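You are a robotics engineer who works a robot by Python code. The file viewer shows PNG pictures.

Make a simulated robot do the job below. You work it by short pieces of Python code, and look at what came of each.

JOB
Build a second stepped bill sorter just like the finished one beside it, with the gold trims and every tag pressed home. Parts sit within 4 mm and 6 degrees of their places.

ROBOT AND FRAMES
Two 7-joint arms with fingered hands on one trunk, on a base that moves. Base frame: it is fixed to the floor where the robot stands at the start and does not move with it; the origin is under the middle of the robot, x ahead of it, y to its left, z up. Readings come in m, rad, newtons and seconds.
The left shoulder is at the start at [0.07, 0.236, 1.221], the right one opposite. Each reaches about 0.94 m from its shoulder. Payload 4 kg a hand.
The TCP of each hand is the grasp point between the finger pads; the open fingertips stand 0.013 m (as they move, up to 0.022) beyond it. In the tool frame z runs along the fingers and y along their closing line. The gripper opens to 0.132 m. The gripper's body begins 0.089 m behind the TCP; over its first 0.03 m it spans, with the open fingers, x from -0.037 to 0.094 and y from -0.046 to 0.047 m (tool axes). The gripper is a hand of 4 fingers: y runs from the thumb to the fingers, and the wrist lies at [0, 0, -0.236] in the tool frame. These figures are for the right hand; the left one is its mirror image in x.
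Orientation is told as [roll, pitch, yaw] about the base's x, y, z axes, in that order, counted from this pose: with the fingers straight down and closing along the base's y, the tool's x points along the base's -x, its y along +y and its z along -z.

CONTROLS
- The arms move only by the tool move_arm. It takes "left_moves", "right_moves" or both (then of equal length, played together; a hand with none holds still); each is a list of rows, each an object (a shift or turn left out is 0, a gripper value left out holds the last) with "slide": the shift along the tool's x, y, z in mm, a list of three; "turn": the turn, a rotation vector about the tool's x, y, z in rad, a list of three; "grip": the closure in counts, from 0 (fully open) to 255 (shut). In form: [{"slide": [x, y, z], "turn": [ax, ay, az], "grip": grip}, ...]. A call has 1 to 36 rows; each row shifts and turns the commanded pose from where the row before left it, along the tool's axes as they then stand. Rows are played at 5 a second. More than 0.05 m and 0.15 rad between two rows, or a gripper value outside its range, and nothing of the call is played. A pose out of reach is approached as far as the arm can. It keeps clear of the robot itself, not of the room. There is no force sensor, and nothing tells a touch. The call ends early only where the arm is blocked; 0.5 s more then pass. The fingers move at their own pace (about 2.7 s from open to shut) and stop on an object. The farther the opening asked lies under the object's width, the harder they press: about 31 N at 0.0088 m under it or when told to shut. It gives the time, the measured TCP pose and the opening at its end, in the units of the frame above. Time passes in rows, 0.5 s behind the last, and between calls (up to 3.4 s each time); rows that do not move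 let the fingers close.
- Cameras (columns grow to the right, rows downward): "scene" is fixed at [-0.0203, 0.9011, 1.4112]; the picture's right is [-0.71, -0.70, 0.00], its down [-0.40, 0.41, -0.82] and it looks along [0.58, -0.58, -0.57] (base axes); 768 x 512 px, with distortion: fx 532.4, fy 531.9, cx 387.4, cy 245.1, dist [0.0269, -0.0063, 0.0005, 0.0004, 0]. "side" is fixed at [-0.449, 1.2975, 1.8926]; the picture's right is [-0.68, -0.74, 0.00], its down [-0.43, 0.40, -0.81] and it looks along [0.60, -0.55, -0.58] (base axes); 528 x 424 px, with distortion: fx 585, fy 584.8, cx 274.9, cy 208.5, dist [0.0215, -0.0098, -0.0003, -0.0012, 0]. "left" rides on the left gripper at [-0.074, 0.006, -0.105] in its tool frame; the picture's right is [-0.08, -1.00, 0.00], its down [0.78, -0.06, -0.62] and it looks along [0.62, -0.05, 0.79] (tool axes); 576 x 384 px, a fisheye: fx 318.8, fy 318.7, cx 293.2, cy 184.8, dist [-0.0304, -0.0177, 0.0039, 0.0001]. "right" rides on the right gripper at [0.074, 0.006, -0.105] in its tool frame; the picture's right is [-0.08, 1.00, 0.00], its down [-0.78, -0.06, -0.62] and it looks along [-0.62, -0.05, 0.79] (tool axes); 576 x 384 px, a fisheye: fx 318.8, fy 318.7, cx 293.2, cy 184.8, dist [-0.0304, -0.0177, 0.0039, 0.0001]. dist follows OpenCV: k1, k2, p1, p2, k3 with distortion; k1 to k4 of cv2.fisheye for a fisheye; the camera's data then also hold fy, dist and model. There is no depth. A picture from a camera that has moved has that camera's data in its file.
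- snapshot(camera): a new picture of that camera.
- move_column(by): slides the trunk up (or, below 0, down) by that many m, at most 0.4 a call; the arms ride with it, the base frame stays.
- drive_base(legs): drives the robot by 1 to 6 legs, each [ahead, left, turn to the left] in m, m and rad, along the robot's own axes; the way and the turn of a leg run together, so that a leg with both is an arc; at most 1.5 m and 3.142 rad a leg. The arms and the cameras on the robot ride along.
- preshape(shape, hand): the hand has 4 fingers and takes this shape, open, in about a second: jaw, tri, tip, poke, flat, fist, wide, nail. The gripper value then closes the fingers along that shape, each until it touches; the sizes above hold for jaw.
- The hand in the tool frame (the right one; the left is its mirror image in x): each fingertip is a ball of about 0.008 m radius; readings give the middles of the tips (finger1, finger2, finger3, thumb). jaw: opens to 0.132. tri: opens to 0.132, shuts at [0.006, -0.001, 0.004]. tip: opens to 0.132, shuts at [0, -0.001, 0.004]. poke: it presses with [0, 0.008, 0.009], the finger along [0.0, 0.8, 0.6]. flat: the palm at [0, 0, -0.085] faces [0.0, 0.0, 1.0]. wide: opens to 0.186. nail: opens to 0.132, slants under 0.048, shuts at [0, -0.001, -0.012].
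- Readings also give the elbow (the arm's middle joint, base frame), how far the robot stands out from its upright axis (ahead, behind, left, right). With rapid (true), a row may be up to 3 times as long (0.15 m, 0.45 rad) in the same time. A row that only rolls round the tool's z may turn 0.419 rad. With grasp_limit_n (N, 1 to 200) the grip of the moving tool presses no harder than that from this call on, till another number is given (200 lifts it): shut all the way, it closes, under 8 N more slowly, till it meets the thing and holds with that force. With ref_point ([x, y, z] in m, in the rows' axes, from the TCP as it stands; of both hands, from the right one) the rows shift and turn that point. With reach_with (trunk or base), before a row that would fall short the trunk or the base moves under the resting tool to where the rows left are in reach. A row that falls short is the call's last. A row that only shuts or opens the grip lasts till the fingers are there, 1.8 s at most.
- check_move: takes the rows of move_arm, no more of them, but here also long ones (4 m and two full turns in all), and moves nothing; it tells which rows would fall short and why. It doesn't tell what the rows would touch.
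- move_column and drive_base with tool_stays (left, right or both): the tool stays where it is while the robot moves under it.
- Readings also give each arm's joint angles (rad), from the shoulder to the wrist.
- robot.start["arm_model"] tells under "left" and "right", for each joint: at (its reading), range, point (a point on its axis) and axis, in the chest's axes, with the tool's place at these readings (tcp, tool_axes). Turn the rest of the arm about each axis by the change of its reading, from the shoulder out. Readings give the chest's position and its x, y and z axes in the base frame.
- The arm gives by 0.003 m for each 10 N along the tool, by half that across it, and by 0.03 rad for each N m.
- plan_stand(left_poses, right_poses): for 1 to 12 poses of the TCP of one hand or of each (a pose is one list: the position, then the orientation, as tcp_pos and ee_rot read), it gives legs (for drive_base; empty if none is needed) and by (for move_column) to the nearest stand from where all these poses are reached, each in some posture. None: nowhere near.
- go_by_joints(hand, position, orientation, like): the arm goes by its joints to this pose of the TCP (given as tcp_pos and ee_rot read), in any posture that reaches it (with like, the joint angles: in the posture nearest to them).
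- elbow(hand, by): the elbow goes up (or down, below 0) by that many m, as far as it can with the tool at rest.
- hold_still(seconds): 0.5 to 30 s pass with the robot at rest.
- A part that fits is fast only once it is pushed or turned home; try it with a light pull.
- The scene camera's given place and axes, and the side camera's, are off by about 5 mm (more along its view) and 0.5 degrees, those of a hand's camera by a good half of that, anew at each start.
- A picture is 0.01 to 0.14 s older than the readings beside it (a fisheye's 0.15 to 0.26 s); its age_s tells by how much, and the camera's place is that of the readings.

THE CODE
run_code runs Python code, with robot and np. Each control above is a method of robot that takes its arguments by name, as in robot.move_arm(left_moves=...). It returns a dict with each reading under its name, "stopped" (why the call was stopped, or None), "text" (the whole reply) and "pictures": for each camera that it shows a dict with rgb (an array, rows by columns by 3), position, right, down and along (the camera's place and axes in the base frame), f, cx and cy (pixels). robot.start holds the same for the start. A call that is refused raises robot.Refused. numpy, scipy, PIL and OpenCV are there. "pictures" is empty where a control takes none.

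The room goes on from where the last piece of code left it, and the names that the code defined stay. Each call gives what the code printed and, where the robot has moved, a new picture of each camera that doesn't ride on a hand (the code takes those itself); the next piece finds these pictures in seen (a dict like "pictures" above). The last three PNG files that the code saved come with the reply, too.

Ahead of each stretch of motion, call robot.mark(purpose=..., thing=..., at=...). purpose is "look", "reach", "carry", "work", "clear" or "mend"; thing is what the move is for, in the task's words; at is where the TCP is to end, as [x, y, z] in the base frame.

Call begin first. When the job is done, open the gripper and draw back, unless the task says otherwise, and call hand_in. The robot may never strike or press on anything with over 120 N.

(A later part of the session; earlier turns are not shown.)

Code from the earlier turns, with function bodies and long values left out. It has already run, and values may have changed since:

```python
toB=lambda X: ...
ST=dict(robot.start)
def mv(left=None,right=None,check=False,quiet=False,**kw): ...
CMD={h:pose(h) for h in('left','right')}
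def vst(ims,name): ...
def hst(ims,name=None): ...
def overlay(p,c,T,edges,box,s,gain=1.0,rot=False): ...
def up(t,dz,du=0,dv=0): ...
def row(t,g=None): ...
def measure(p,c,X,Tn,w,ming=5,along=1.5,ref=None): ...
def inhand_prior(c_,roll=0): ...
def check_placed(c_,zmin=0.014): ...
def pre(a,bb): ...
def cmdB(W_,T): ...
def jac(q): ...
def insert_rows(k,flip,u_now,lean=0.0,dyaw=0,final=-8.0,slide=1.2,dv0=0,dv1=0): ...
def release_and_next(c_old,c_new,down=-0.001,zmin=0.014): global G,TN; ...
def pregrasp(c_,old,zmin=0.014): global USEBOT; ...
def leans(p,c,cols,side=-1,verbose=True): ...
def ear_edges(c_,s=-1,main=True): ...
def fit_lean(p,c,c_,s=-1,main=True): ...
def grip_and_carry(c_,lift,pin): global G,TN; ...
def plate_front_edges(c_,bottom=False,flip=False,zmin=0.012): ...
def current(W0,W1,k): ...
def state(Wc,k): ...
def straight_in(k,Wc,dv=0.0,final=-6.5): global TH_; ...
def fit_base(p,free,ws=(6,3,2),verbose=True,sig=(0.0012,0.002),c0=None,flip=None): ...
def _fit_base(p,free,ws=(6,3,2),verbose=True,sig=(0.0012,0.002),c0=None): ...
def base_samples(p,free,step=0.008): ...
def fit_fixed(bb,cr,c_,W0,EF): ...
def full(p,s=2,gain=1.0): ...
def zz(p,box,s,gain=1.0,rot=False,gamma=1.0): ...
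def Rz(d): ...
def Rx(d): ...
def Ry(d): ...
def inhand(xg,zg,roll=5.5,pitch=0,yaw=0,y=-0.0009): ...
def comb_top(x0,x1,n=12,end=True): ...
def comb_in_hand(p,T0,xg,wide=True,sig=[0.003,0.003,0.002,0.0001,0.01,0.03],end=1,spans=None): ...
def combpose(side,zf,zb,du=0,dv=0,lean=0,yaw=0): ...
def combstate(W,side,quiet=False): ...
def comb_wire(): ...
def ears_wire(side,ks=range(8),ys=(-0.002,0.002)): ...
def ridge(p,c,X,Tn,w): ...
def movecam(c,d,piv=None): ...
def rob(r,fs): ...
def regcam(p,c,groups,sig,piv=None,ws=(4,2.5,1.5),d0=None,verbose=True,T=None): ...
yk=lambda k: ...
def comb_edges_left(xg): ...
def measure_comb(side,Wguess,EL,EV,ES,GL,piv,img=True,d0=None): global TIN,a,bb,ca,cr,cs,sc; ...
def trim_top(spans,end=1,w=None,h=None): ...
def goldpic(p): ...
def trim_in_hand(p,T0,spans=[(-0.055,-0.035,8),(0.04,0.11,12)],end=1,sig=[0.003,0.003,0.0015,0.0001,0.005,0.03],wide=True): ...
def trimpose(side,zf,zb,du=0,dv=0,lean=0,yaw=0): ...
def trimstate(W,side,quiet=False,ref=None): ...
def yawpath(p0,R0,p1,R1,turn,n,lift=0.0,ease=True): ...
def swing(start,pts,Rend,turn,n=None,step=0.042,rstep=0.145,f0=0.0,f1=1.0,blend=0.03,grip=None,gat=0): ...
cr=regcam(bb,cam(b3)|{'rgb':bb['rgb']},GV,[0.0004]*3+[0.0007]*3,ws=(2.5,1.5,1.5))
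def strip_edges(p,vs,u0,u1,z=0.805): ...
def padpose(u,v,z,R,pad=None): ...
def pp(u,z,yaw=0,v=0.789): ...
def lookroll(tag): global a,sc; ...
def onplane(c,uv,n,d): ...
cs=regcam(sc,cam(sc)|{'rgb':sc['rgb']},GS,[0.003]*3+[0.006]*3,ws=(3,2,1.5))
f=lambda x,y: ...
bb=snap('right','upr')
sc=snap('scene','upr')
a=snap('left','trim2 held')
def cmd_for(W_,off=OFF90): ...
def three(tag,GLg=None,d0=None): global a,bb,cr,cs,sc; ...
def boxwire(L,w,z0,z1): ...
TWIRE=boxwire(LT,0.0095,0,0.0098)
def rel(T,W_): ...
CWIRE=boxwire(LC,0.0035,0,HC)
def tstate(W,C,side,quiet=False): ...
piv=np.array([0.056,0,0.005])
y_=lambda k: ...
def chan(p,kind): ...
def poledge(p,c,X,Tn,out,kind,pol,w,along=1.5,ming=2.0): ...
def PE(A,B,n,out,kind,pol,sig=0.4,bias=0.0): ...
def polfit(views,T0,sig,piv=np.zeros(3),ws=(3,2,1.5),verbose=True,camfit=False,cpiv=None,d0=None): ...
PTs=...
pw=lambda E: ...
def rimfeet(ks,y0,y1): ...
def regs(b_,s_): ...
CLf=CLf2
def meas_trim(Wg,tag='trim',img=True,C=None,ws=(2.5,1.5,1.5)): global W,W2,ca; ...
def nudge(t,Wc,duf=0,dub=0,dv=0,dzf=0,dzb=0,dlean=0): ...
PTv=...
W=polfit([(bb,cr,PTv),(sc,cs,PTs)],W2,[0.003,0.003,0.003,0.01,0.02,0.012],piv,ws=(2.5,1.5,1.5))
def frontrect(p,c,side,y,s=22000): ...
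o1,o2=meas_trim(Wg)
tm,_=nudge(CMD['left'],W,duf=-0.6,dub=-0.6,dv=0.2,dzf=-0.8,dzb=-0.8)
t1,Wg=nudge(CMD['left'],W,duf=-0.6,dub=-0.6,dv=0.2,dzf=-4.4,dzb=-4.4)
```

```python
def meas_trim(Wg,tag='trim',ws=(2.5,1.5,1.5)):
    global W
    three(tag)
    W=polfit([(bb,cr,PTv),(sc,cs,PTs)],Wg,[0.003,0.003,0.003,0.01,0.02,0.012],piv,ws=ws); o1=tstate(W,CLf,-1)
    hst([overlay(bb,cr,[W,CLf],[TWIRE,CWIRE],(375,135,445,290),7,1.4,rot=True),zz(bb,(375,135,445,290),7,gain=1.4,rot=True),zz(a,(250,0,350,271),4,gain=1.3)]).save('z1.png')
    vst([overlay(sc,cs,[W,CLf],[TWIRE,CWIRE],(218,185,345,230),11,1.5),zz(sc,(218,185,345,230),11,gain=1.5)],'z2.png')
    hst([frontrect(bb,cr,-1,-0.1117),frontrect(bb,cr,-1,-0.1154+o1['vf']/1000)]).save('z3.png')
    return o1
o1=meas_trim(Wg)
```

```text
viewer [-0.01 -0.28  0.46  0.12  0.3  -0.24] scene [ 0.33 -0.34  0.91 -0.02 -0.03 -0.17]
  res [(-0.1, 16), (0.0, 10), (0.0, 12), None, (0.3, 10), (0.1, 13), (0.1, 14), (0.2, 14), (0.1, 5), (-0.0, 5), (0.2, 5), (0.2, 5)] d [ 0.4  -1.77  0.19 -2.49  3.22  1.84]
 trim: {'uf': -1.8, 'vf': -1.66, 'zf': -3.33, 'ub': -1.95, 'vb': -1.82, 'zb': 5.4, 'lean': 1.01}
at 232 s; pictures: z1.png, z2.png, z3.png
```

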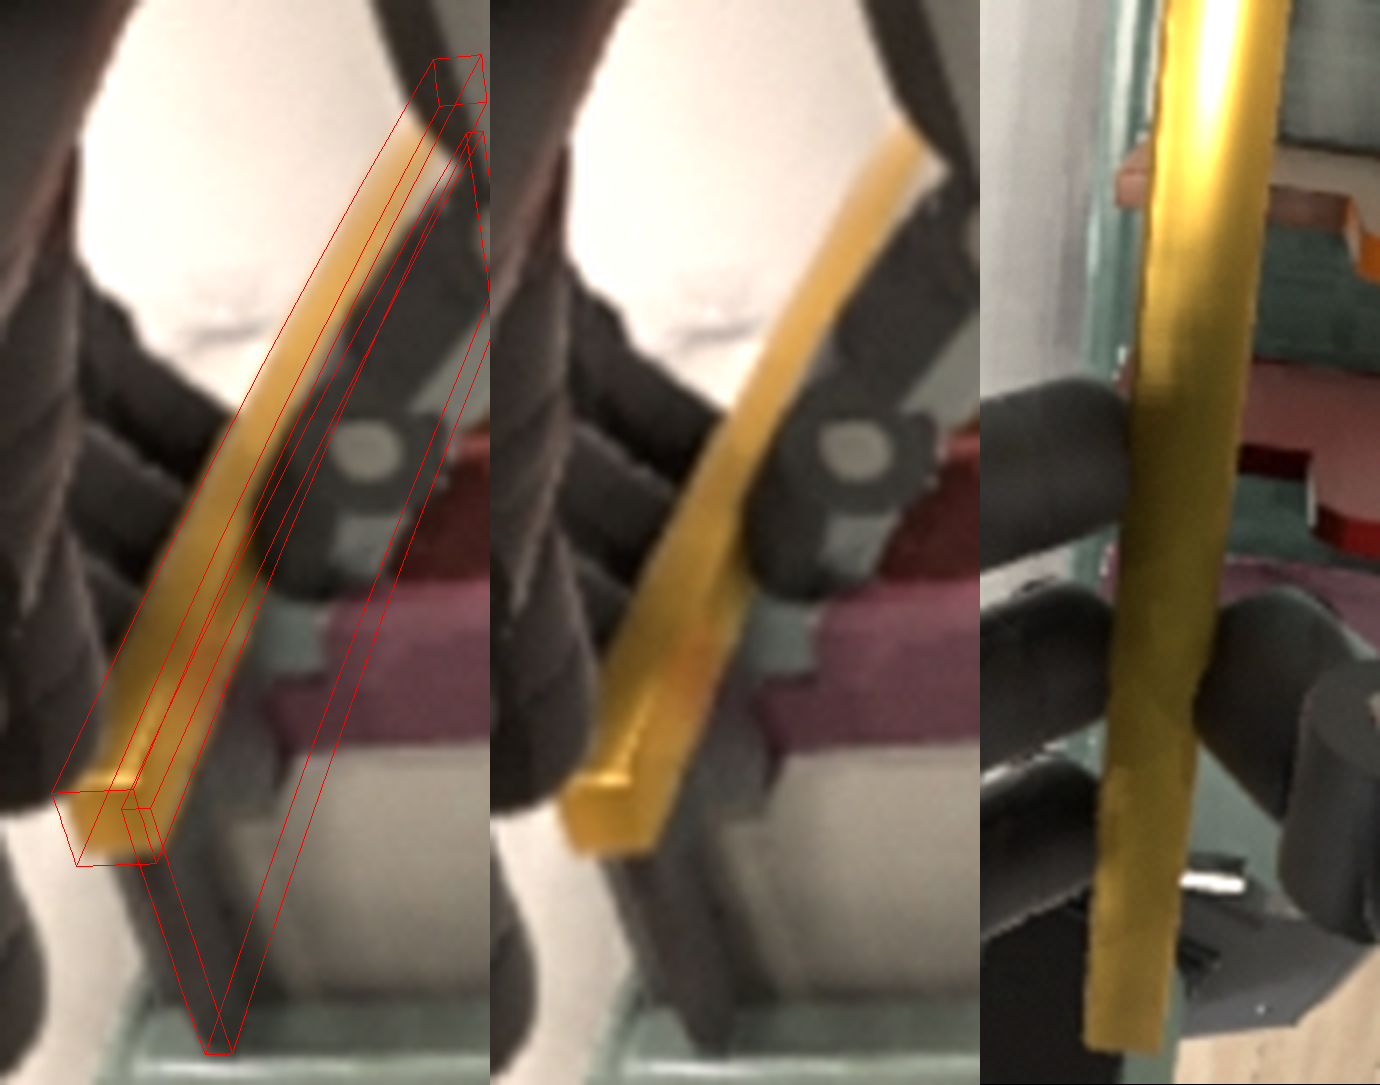

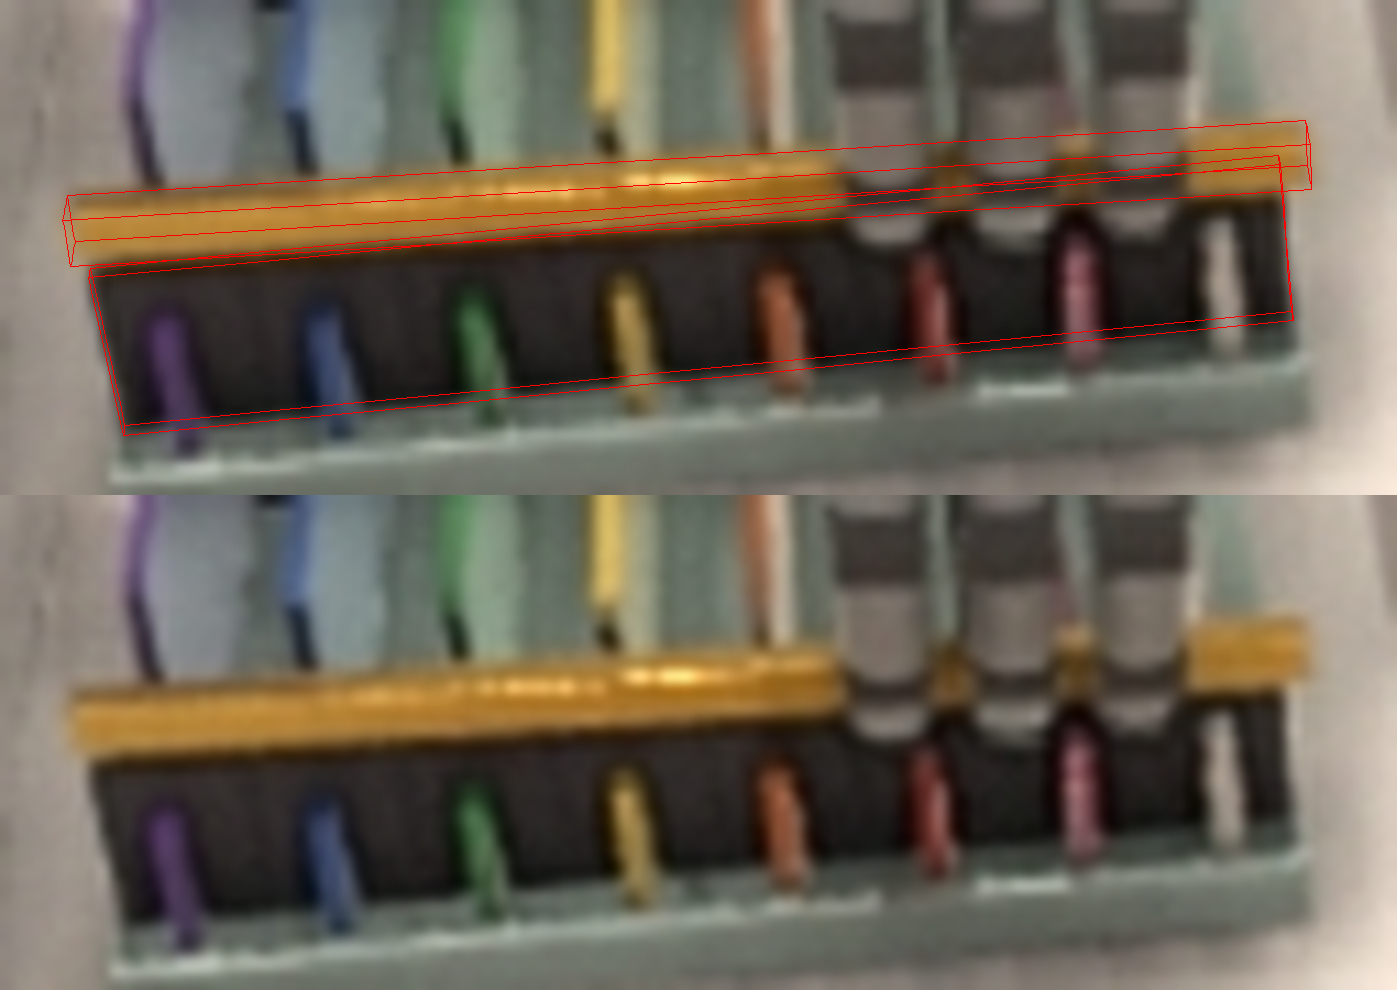

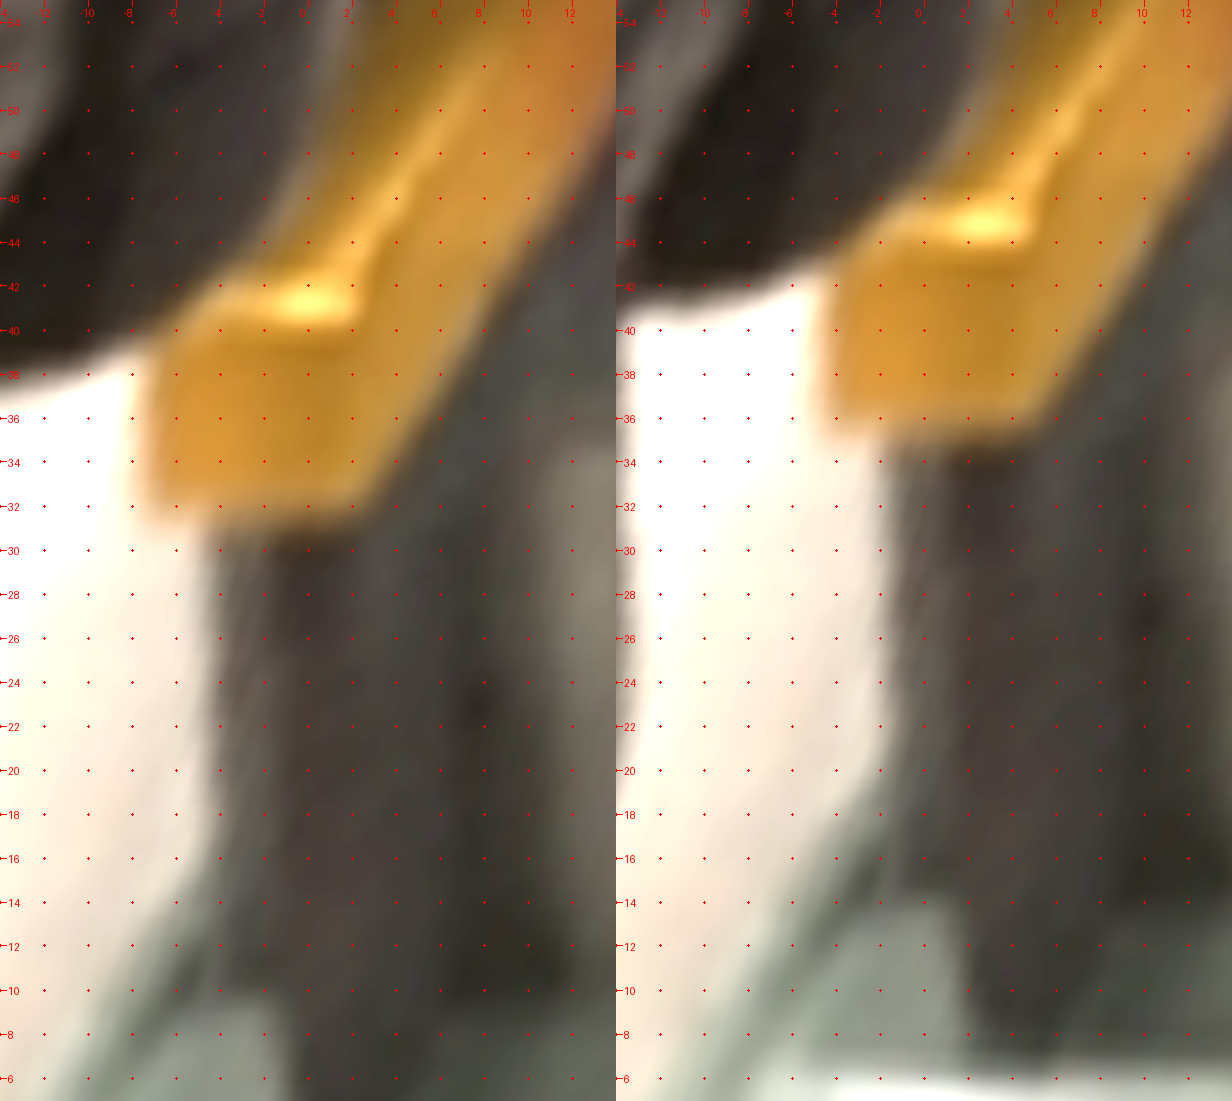

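```python
t0=CMD['left']
robot.mark(purpose='work',thing='gold trim',at=list(toB(t0[0]+[0,0.002,-0.004])))
s1,_=nudge(t0,W,duf=0.3,dub=0.5,dv=2.1,dzf=0,dzb=-1.5)
s2,_=nudge(t0,W,duf=0.4,dub=0.8,dv=2.1,dzf=-0.3,dzb=-5)
s3,Wg=nudge(t0,W,duf=0.4,dub=0.8,dv=2.0,dzf=-0.8,dzb=-9)
r=mv(left=[row(s1),row(s2),row(s3)]); print(ST['left_fingertips'])
```

```text
left T [0.4477 0.7293 0.8572] rpyT [ 4.7  -1.09 89.77] gap 0.0056 q [1.695, 0.525, -2.08, 1.782, -1.196, -0.002, -1.468] elb [0.22 0.71 1.29]
   err mm [-0.6 -0.8 -0.5] deg [-0.11 -0.28  0.3 ] rows 3 t 233.0
[[-0.0232, 0.0107, 0.0053], [0.0007, 0.0111, 0.0041], [0.0231, 0.0115, 0.0047], [0.0, -0.0115, 0.0026]]
at 233 s; pictures: scene, side
```

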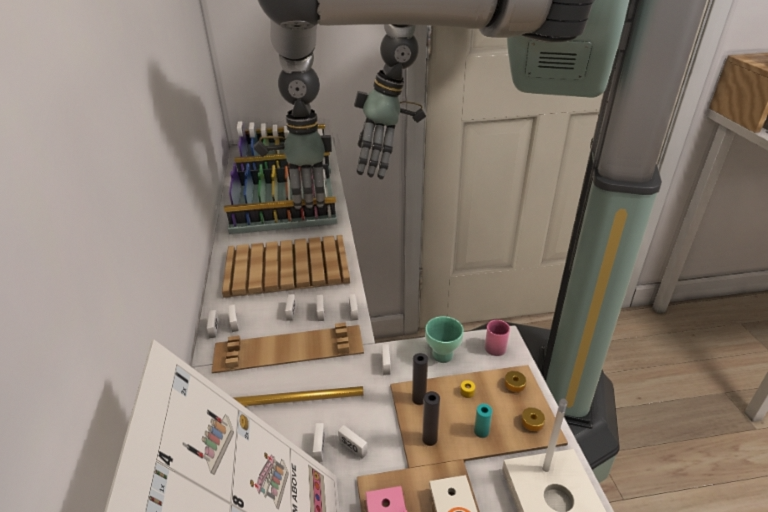

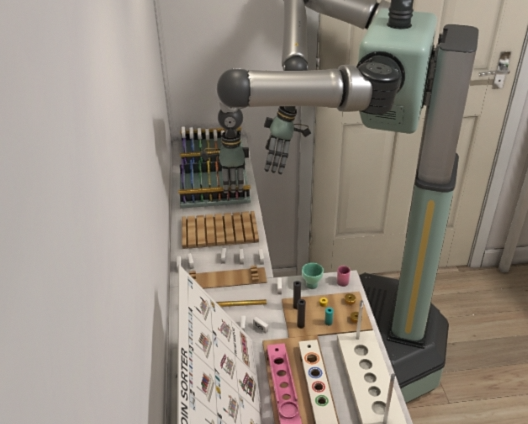

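```python
o1=meas_trim(Wg)
```

```text
viewer [ 0.08 -0.21  0.35  0.1   0.27 -0.32] scene [ 0.45 -0.29  0.87 -0.01 -0.03 -0.19]
  res [(-0.1, 16), (0.1, 10), (-0.0, 12), (0.2, 5), (0.3, 10), (0.3, 14), (0.1, 14), (0.2, 14), (0.4, 5), (-0.1, 5), (-0.1, 5), (0.5, 3)] d [-0.51  0.28  0.33 -3.08  6.01  4.95]
 trim: {'uf': -0.85, 'vf': 0.81, 'zf': -4.17, 'ub': -1.72, 'vb': 0.8, 'zb': -2.23, 'lean': 1.18}
at 233 s; pictures: z1.png, z2.png, z3.png
```

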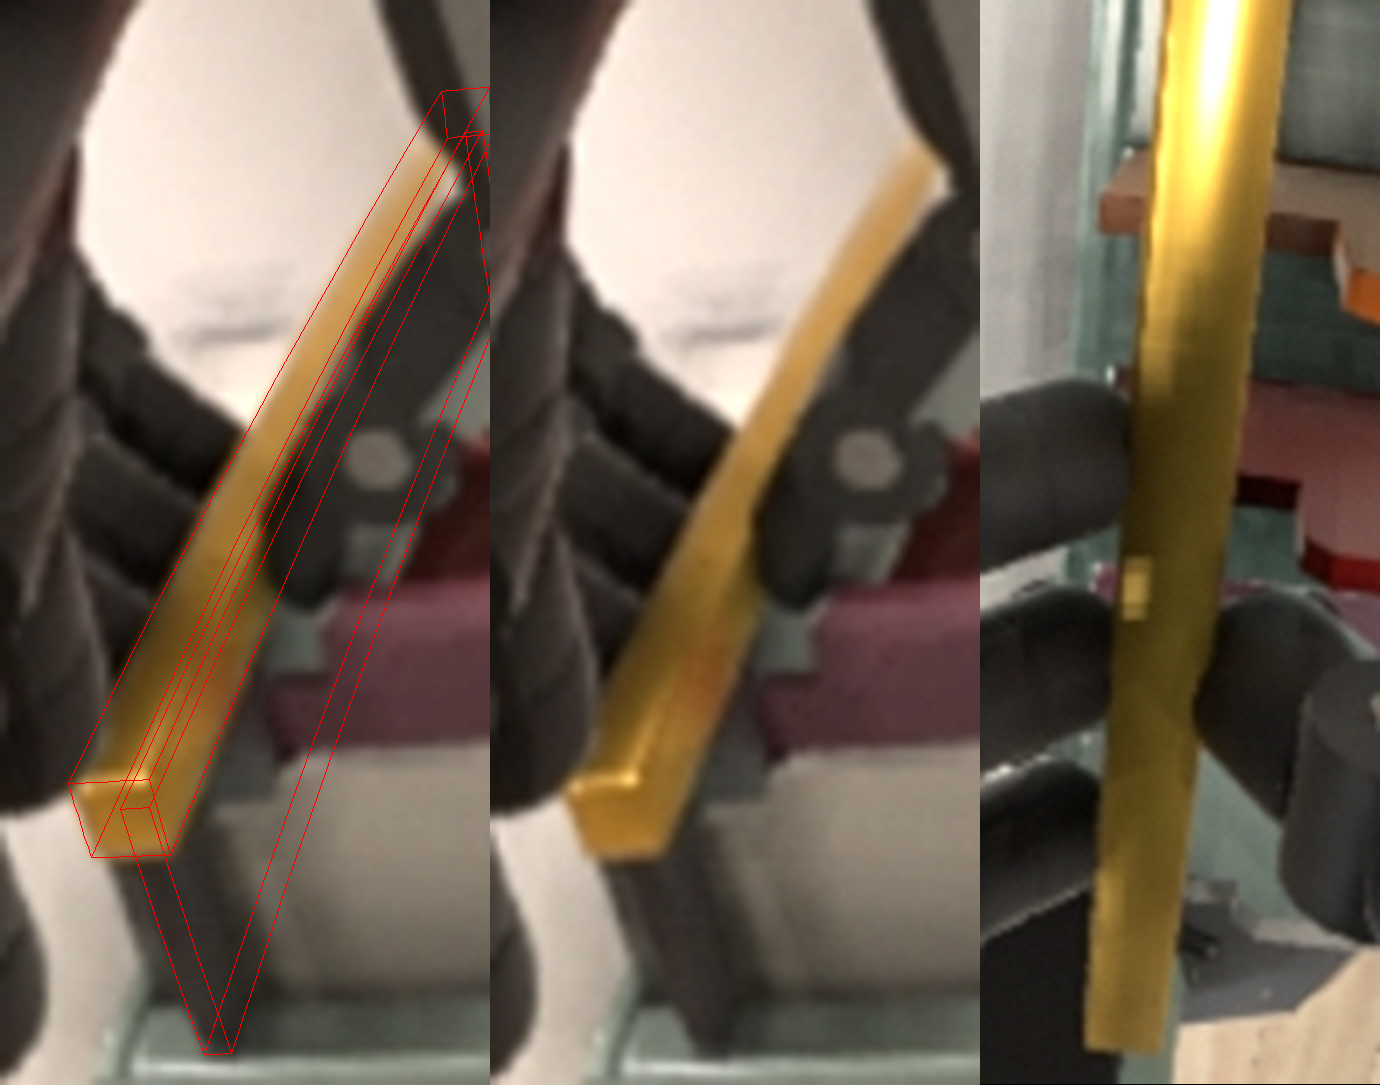

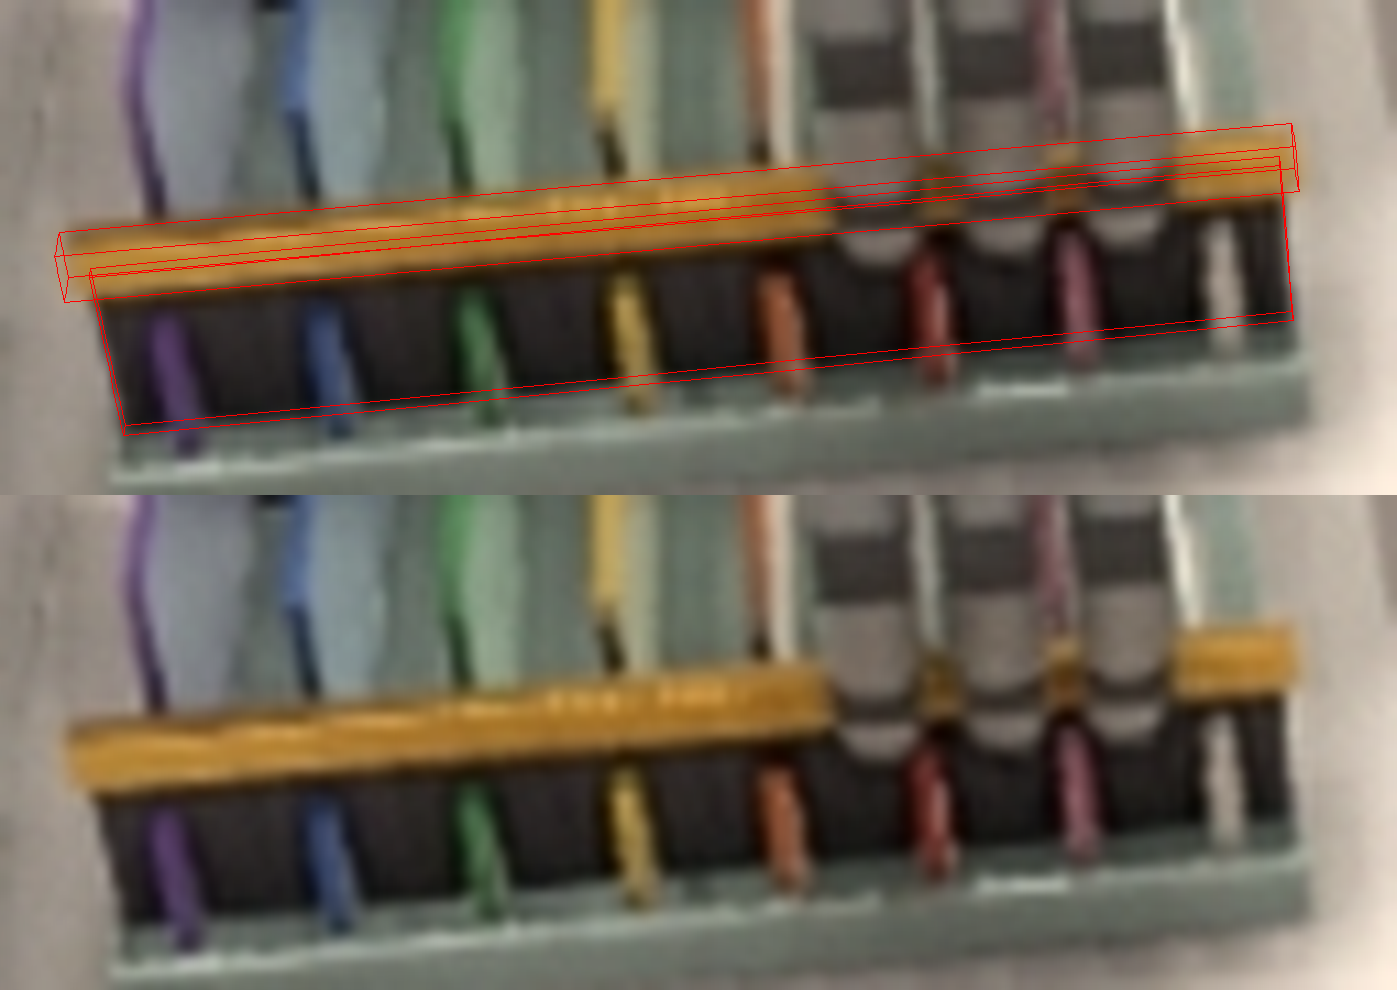

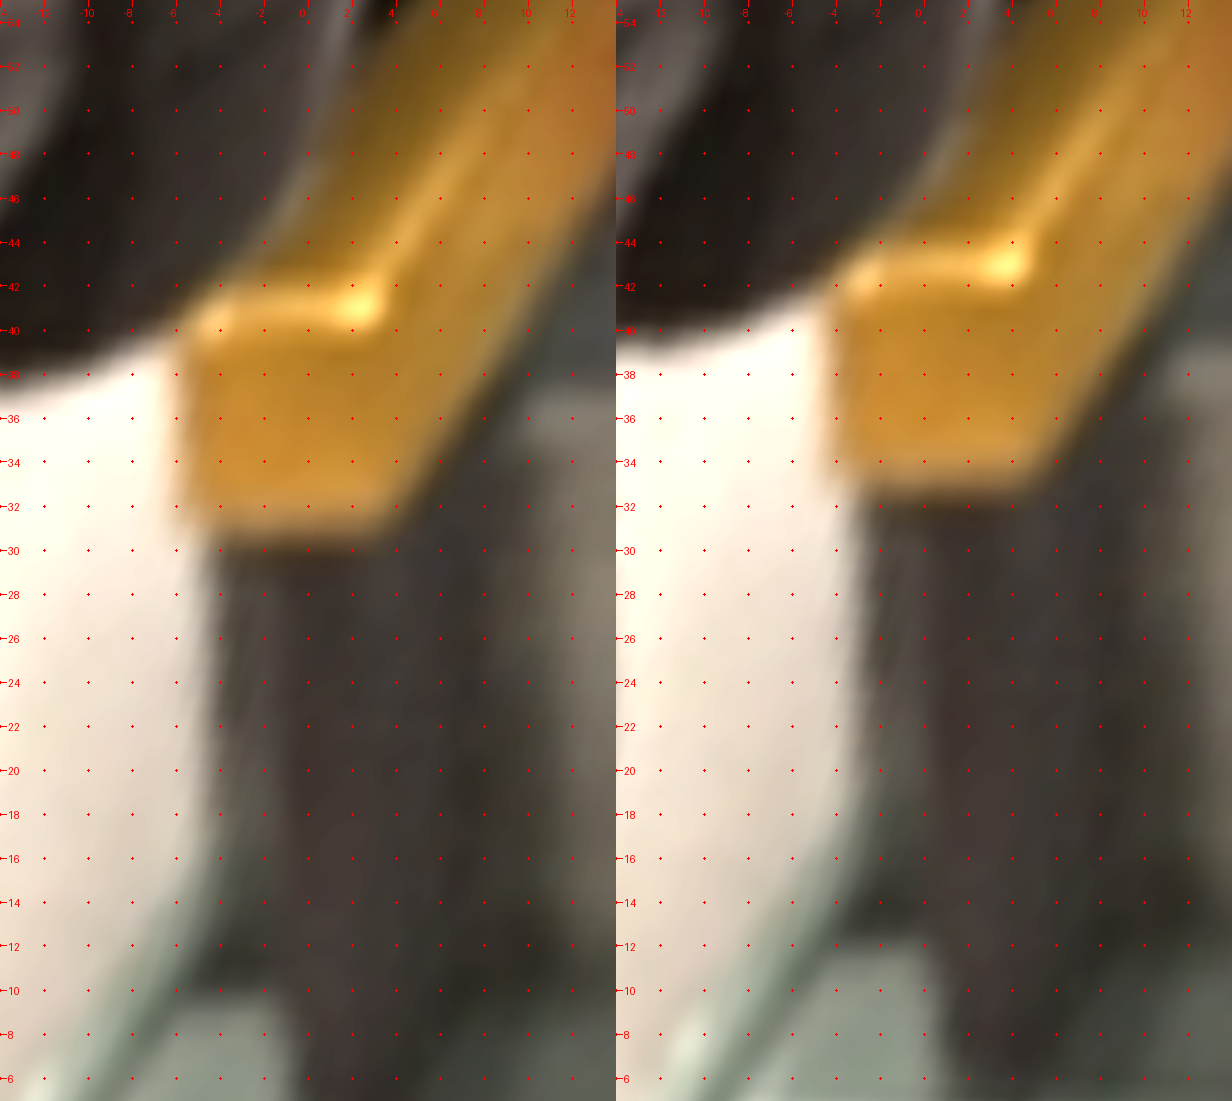

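```python
t0=CMD['left']
s1,_=nudge(t0,W,duf=0.2,dub=0.6,dv=-0.4,dzf=-1.2,dzb=-3.2)
s2,_=nudge(t0,W,duf=0.2,dub=0.6,dv=-0.4,dzf=-4.2,dzb=-6.8)
_,Wg=nudge(t0,W,duf=0.2,dub=0.6,dv=-0.4,dzf=-2,dzb=-3.5)
r=mv(left=[row(s1),row(s2)]); print(ST['left_fingertips'])
```

```text
left T [0.4486 0.729  0.8534] rpyT [ 4.7  -0.4  89.49] gap 0.0058 q [1.688, 0.518, -2.08, 1.766, -1.194, 0.01, -1.485] elb [0.22 0.71 1.3 ]
   err mm [ 0.  -0.7  0.5] deg [-0.15 -0.27  0.12] rows 2 t 233.7
[[-0.0232, 0.0107, 0.0053], [0.0007, 0.0111, 0.0041], [0.0231, 0.0115, 0.0047], [0.0, -0.0115, 0.0026]]
at 234 s; pictures: scene, side
```

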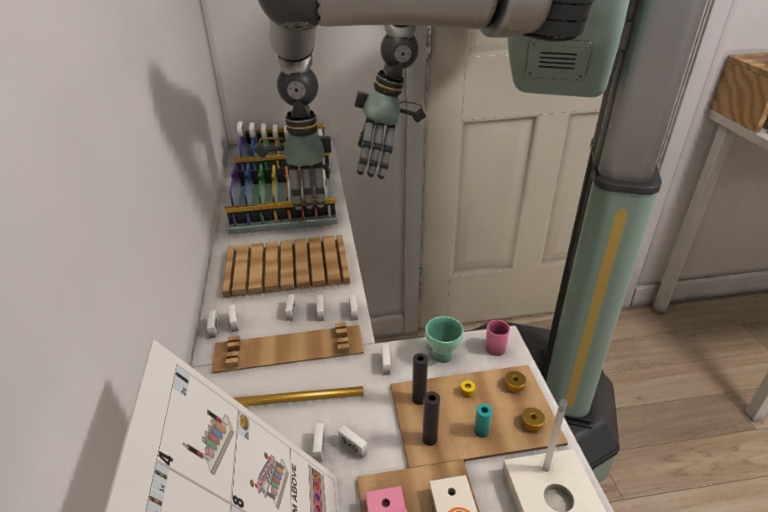

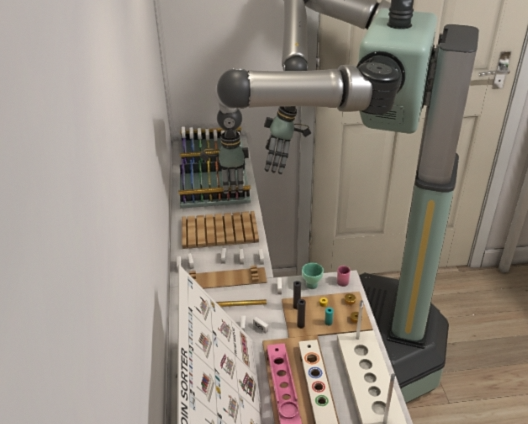

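```python
o1=meas_trim(Wg)
```

```text
viewer [ 0.13 -0.14  0.33  0.11  0.06 -0.2 ] scene [ 0.79 -0.32  0.91 -0.03 -0.04  0.04]
  res [(-0.0, 16), (0.1, 10), (0.1, 12), (0.1, 5), (0.3, 7), (0.2, 14), (0.1, 14), (0.3, 13), (0.2, 5), (0.1, 5), (0.1, 5), (0.2, 5)] d [ 0.17  1.42  0.29 -3.74 -1.91 -1.98]
 trim: {'uf': 0.65, 'vf': 0.23, 'zf': -5.8, 'ub': 0.62, 'vb': 0.23, 'zb': -5.81, 'lean': 1.4}
at 234 s; pictures: z1.png, z2.png, z3.png
```

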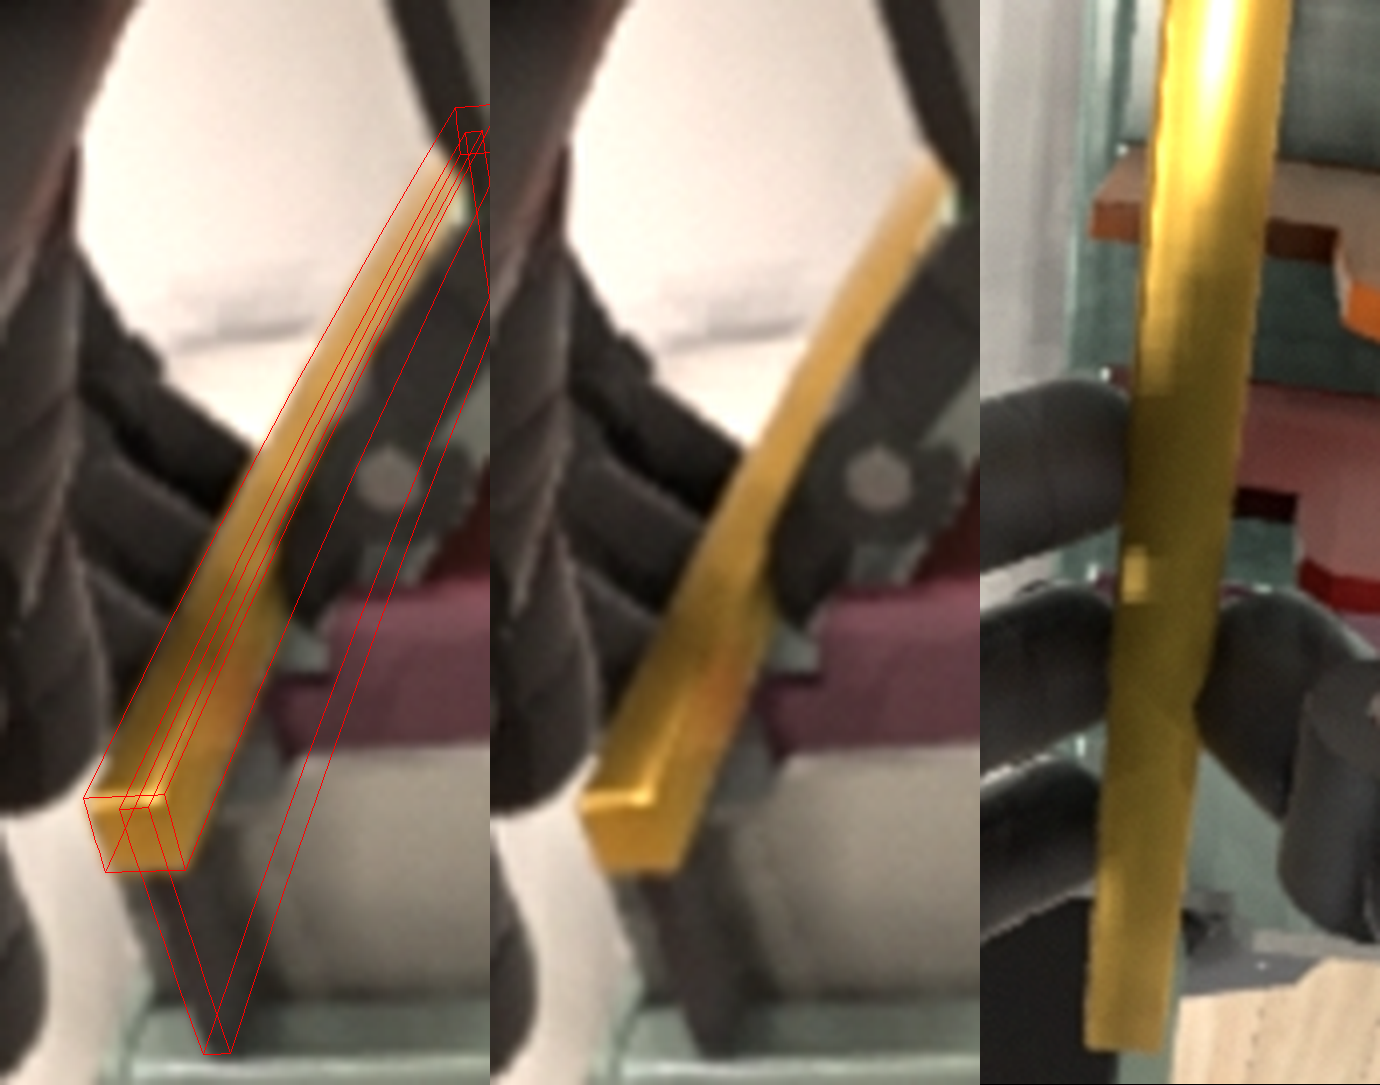

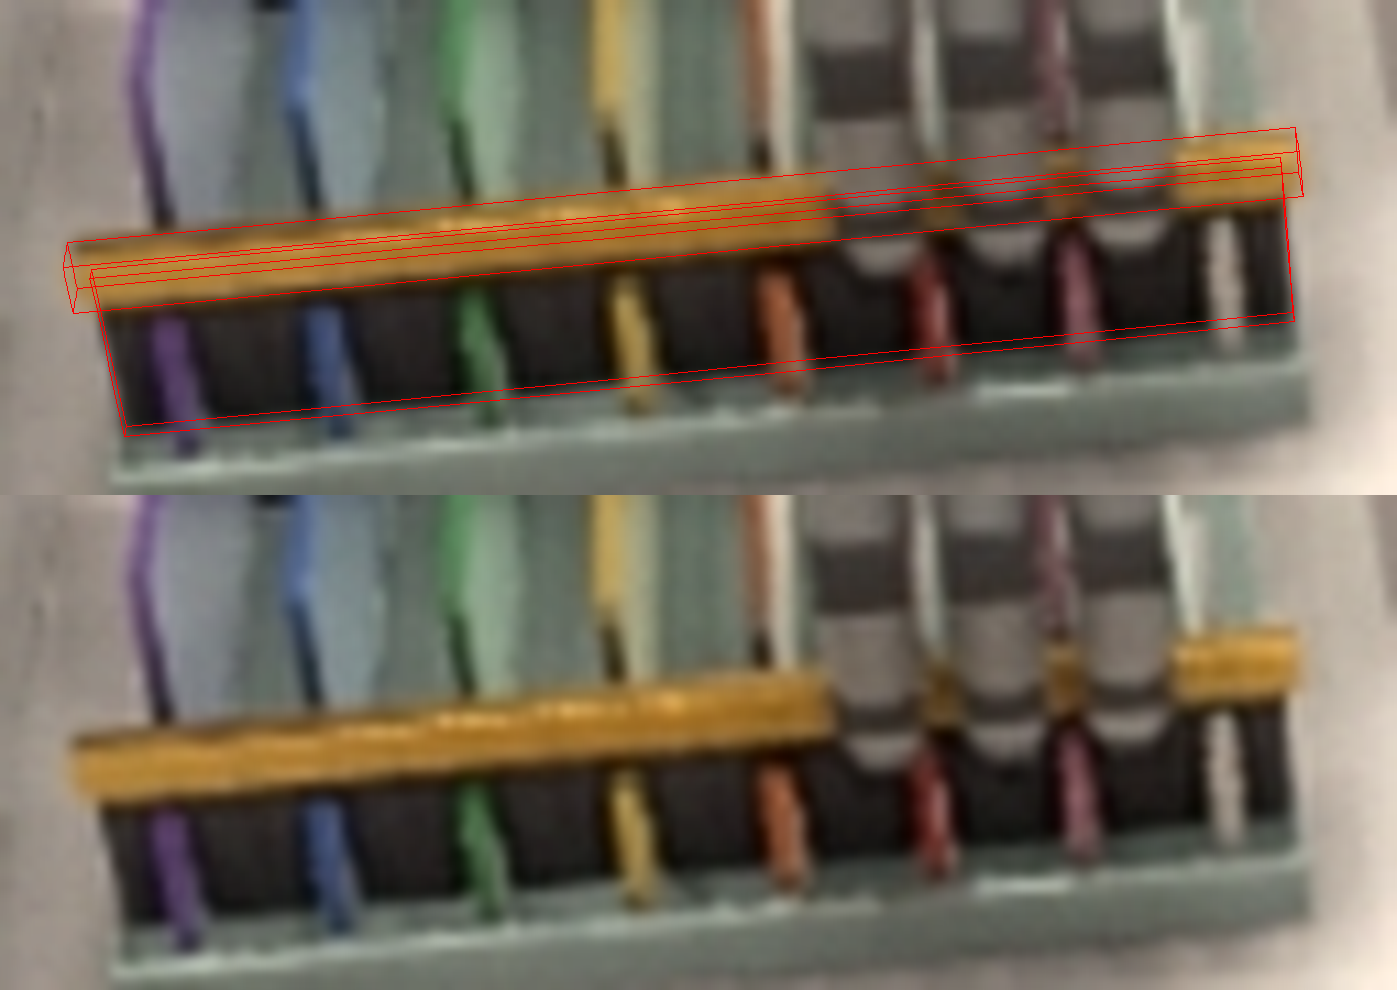

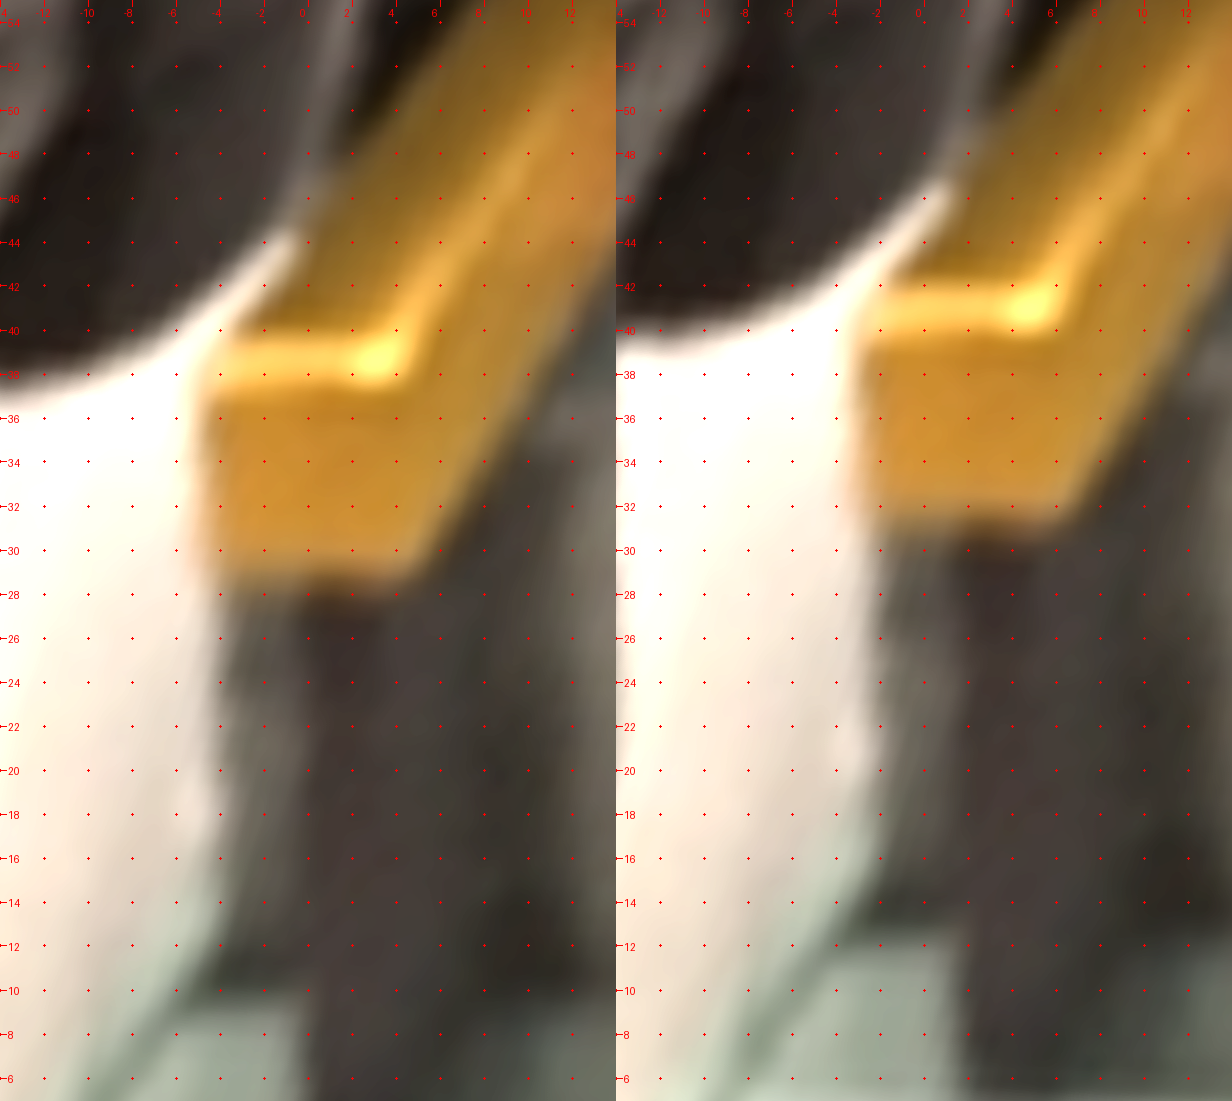

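```python
t0=CMD['left']; TSEAT=up(t0,0.003)
r=mv(left=[row(up(t0,-0.0025,-0.0002)),row(up(t0,-0.005,-0.0004))]); print(ST['left_fingertips'])
```

```text
left T [0.4493 0.729  0.8533] rpyT [ 4.7  -0.46 89.49] gap 0.0064 q [1.684, 0.518, -2.08, 1.763, -1.192, 0.007, -1.489] elb [0.22 0.71 1.29]
   err mm [ 1.2 -0.8  5.4] deg [-0.09 -0.27  0.12] rows 2 t 234.4
[[-0.0232, 0.0107, 0.0053], [0.0007, 0.0111, 0.0041], [0.0231, 0.0115, 0.0047], [0.0, -0.0115, 0.0026]]
at 234 s; pictures: scene, side
```

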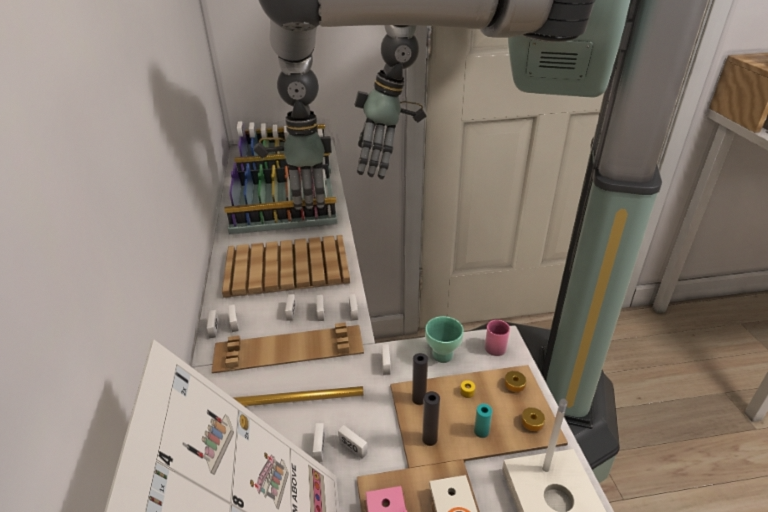

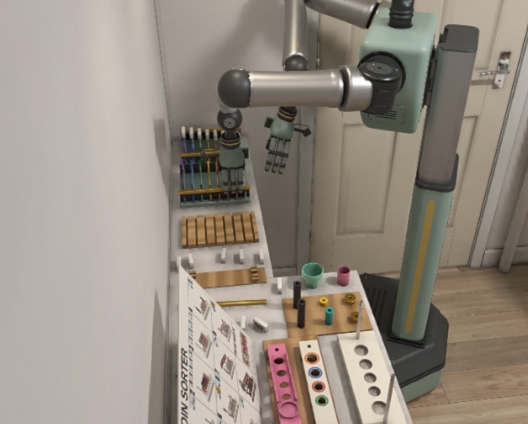

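```python
Wprev=W; o1=meas_trim(W)
```

```text
viewer [-0.23 -0.5   0.46  0.01  0.4  -0.05] scene [ 0.76 -0.3   0.86 -0.03 -0.04  0.02]
  res [(-0.1, 16), (0.1, 10), (0.1, 12), (0.1, 5), (0.3, 11), (0.2, 14), (0.1, 14), (0.3, 14), (0.2, 5), (0.1, 5), (0.1, 5), (0.2, 5)] d [ 0.1   0.02 -0.03 -3.83 -1.96 -1.36]
 trim: {'uf': 0.57, 'vf': 0.12, 'zf': -5.71, 'ub': 0.85, 'vb': 0.12, 'zb': -6.18, 'lean': 1.62}
at 234 s; pictures: z1.png, z2.png, z3.png
```

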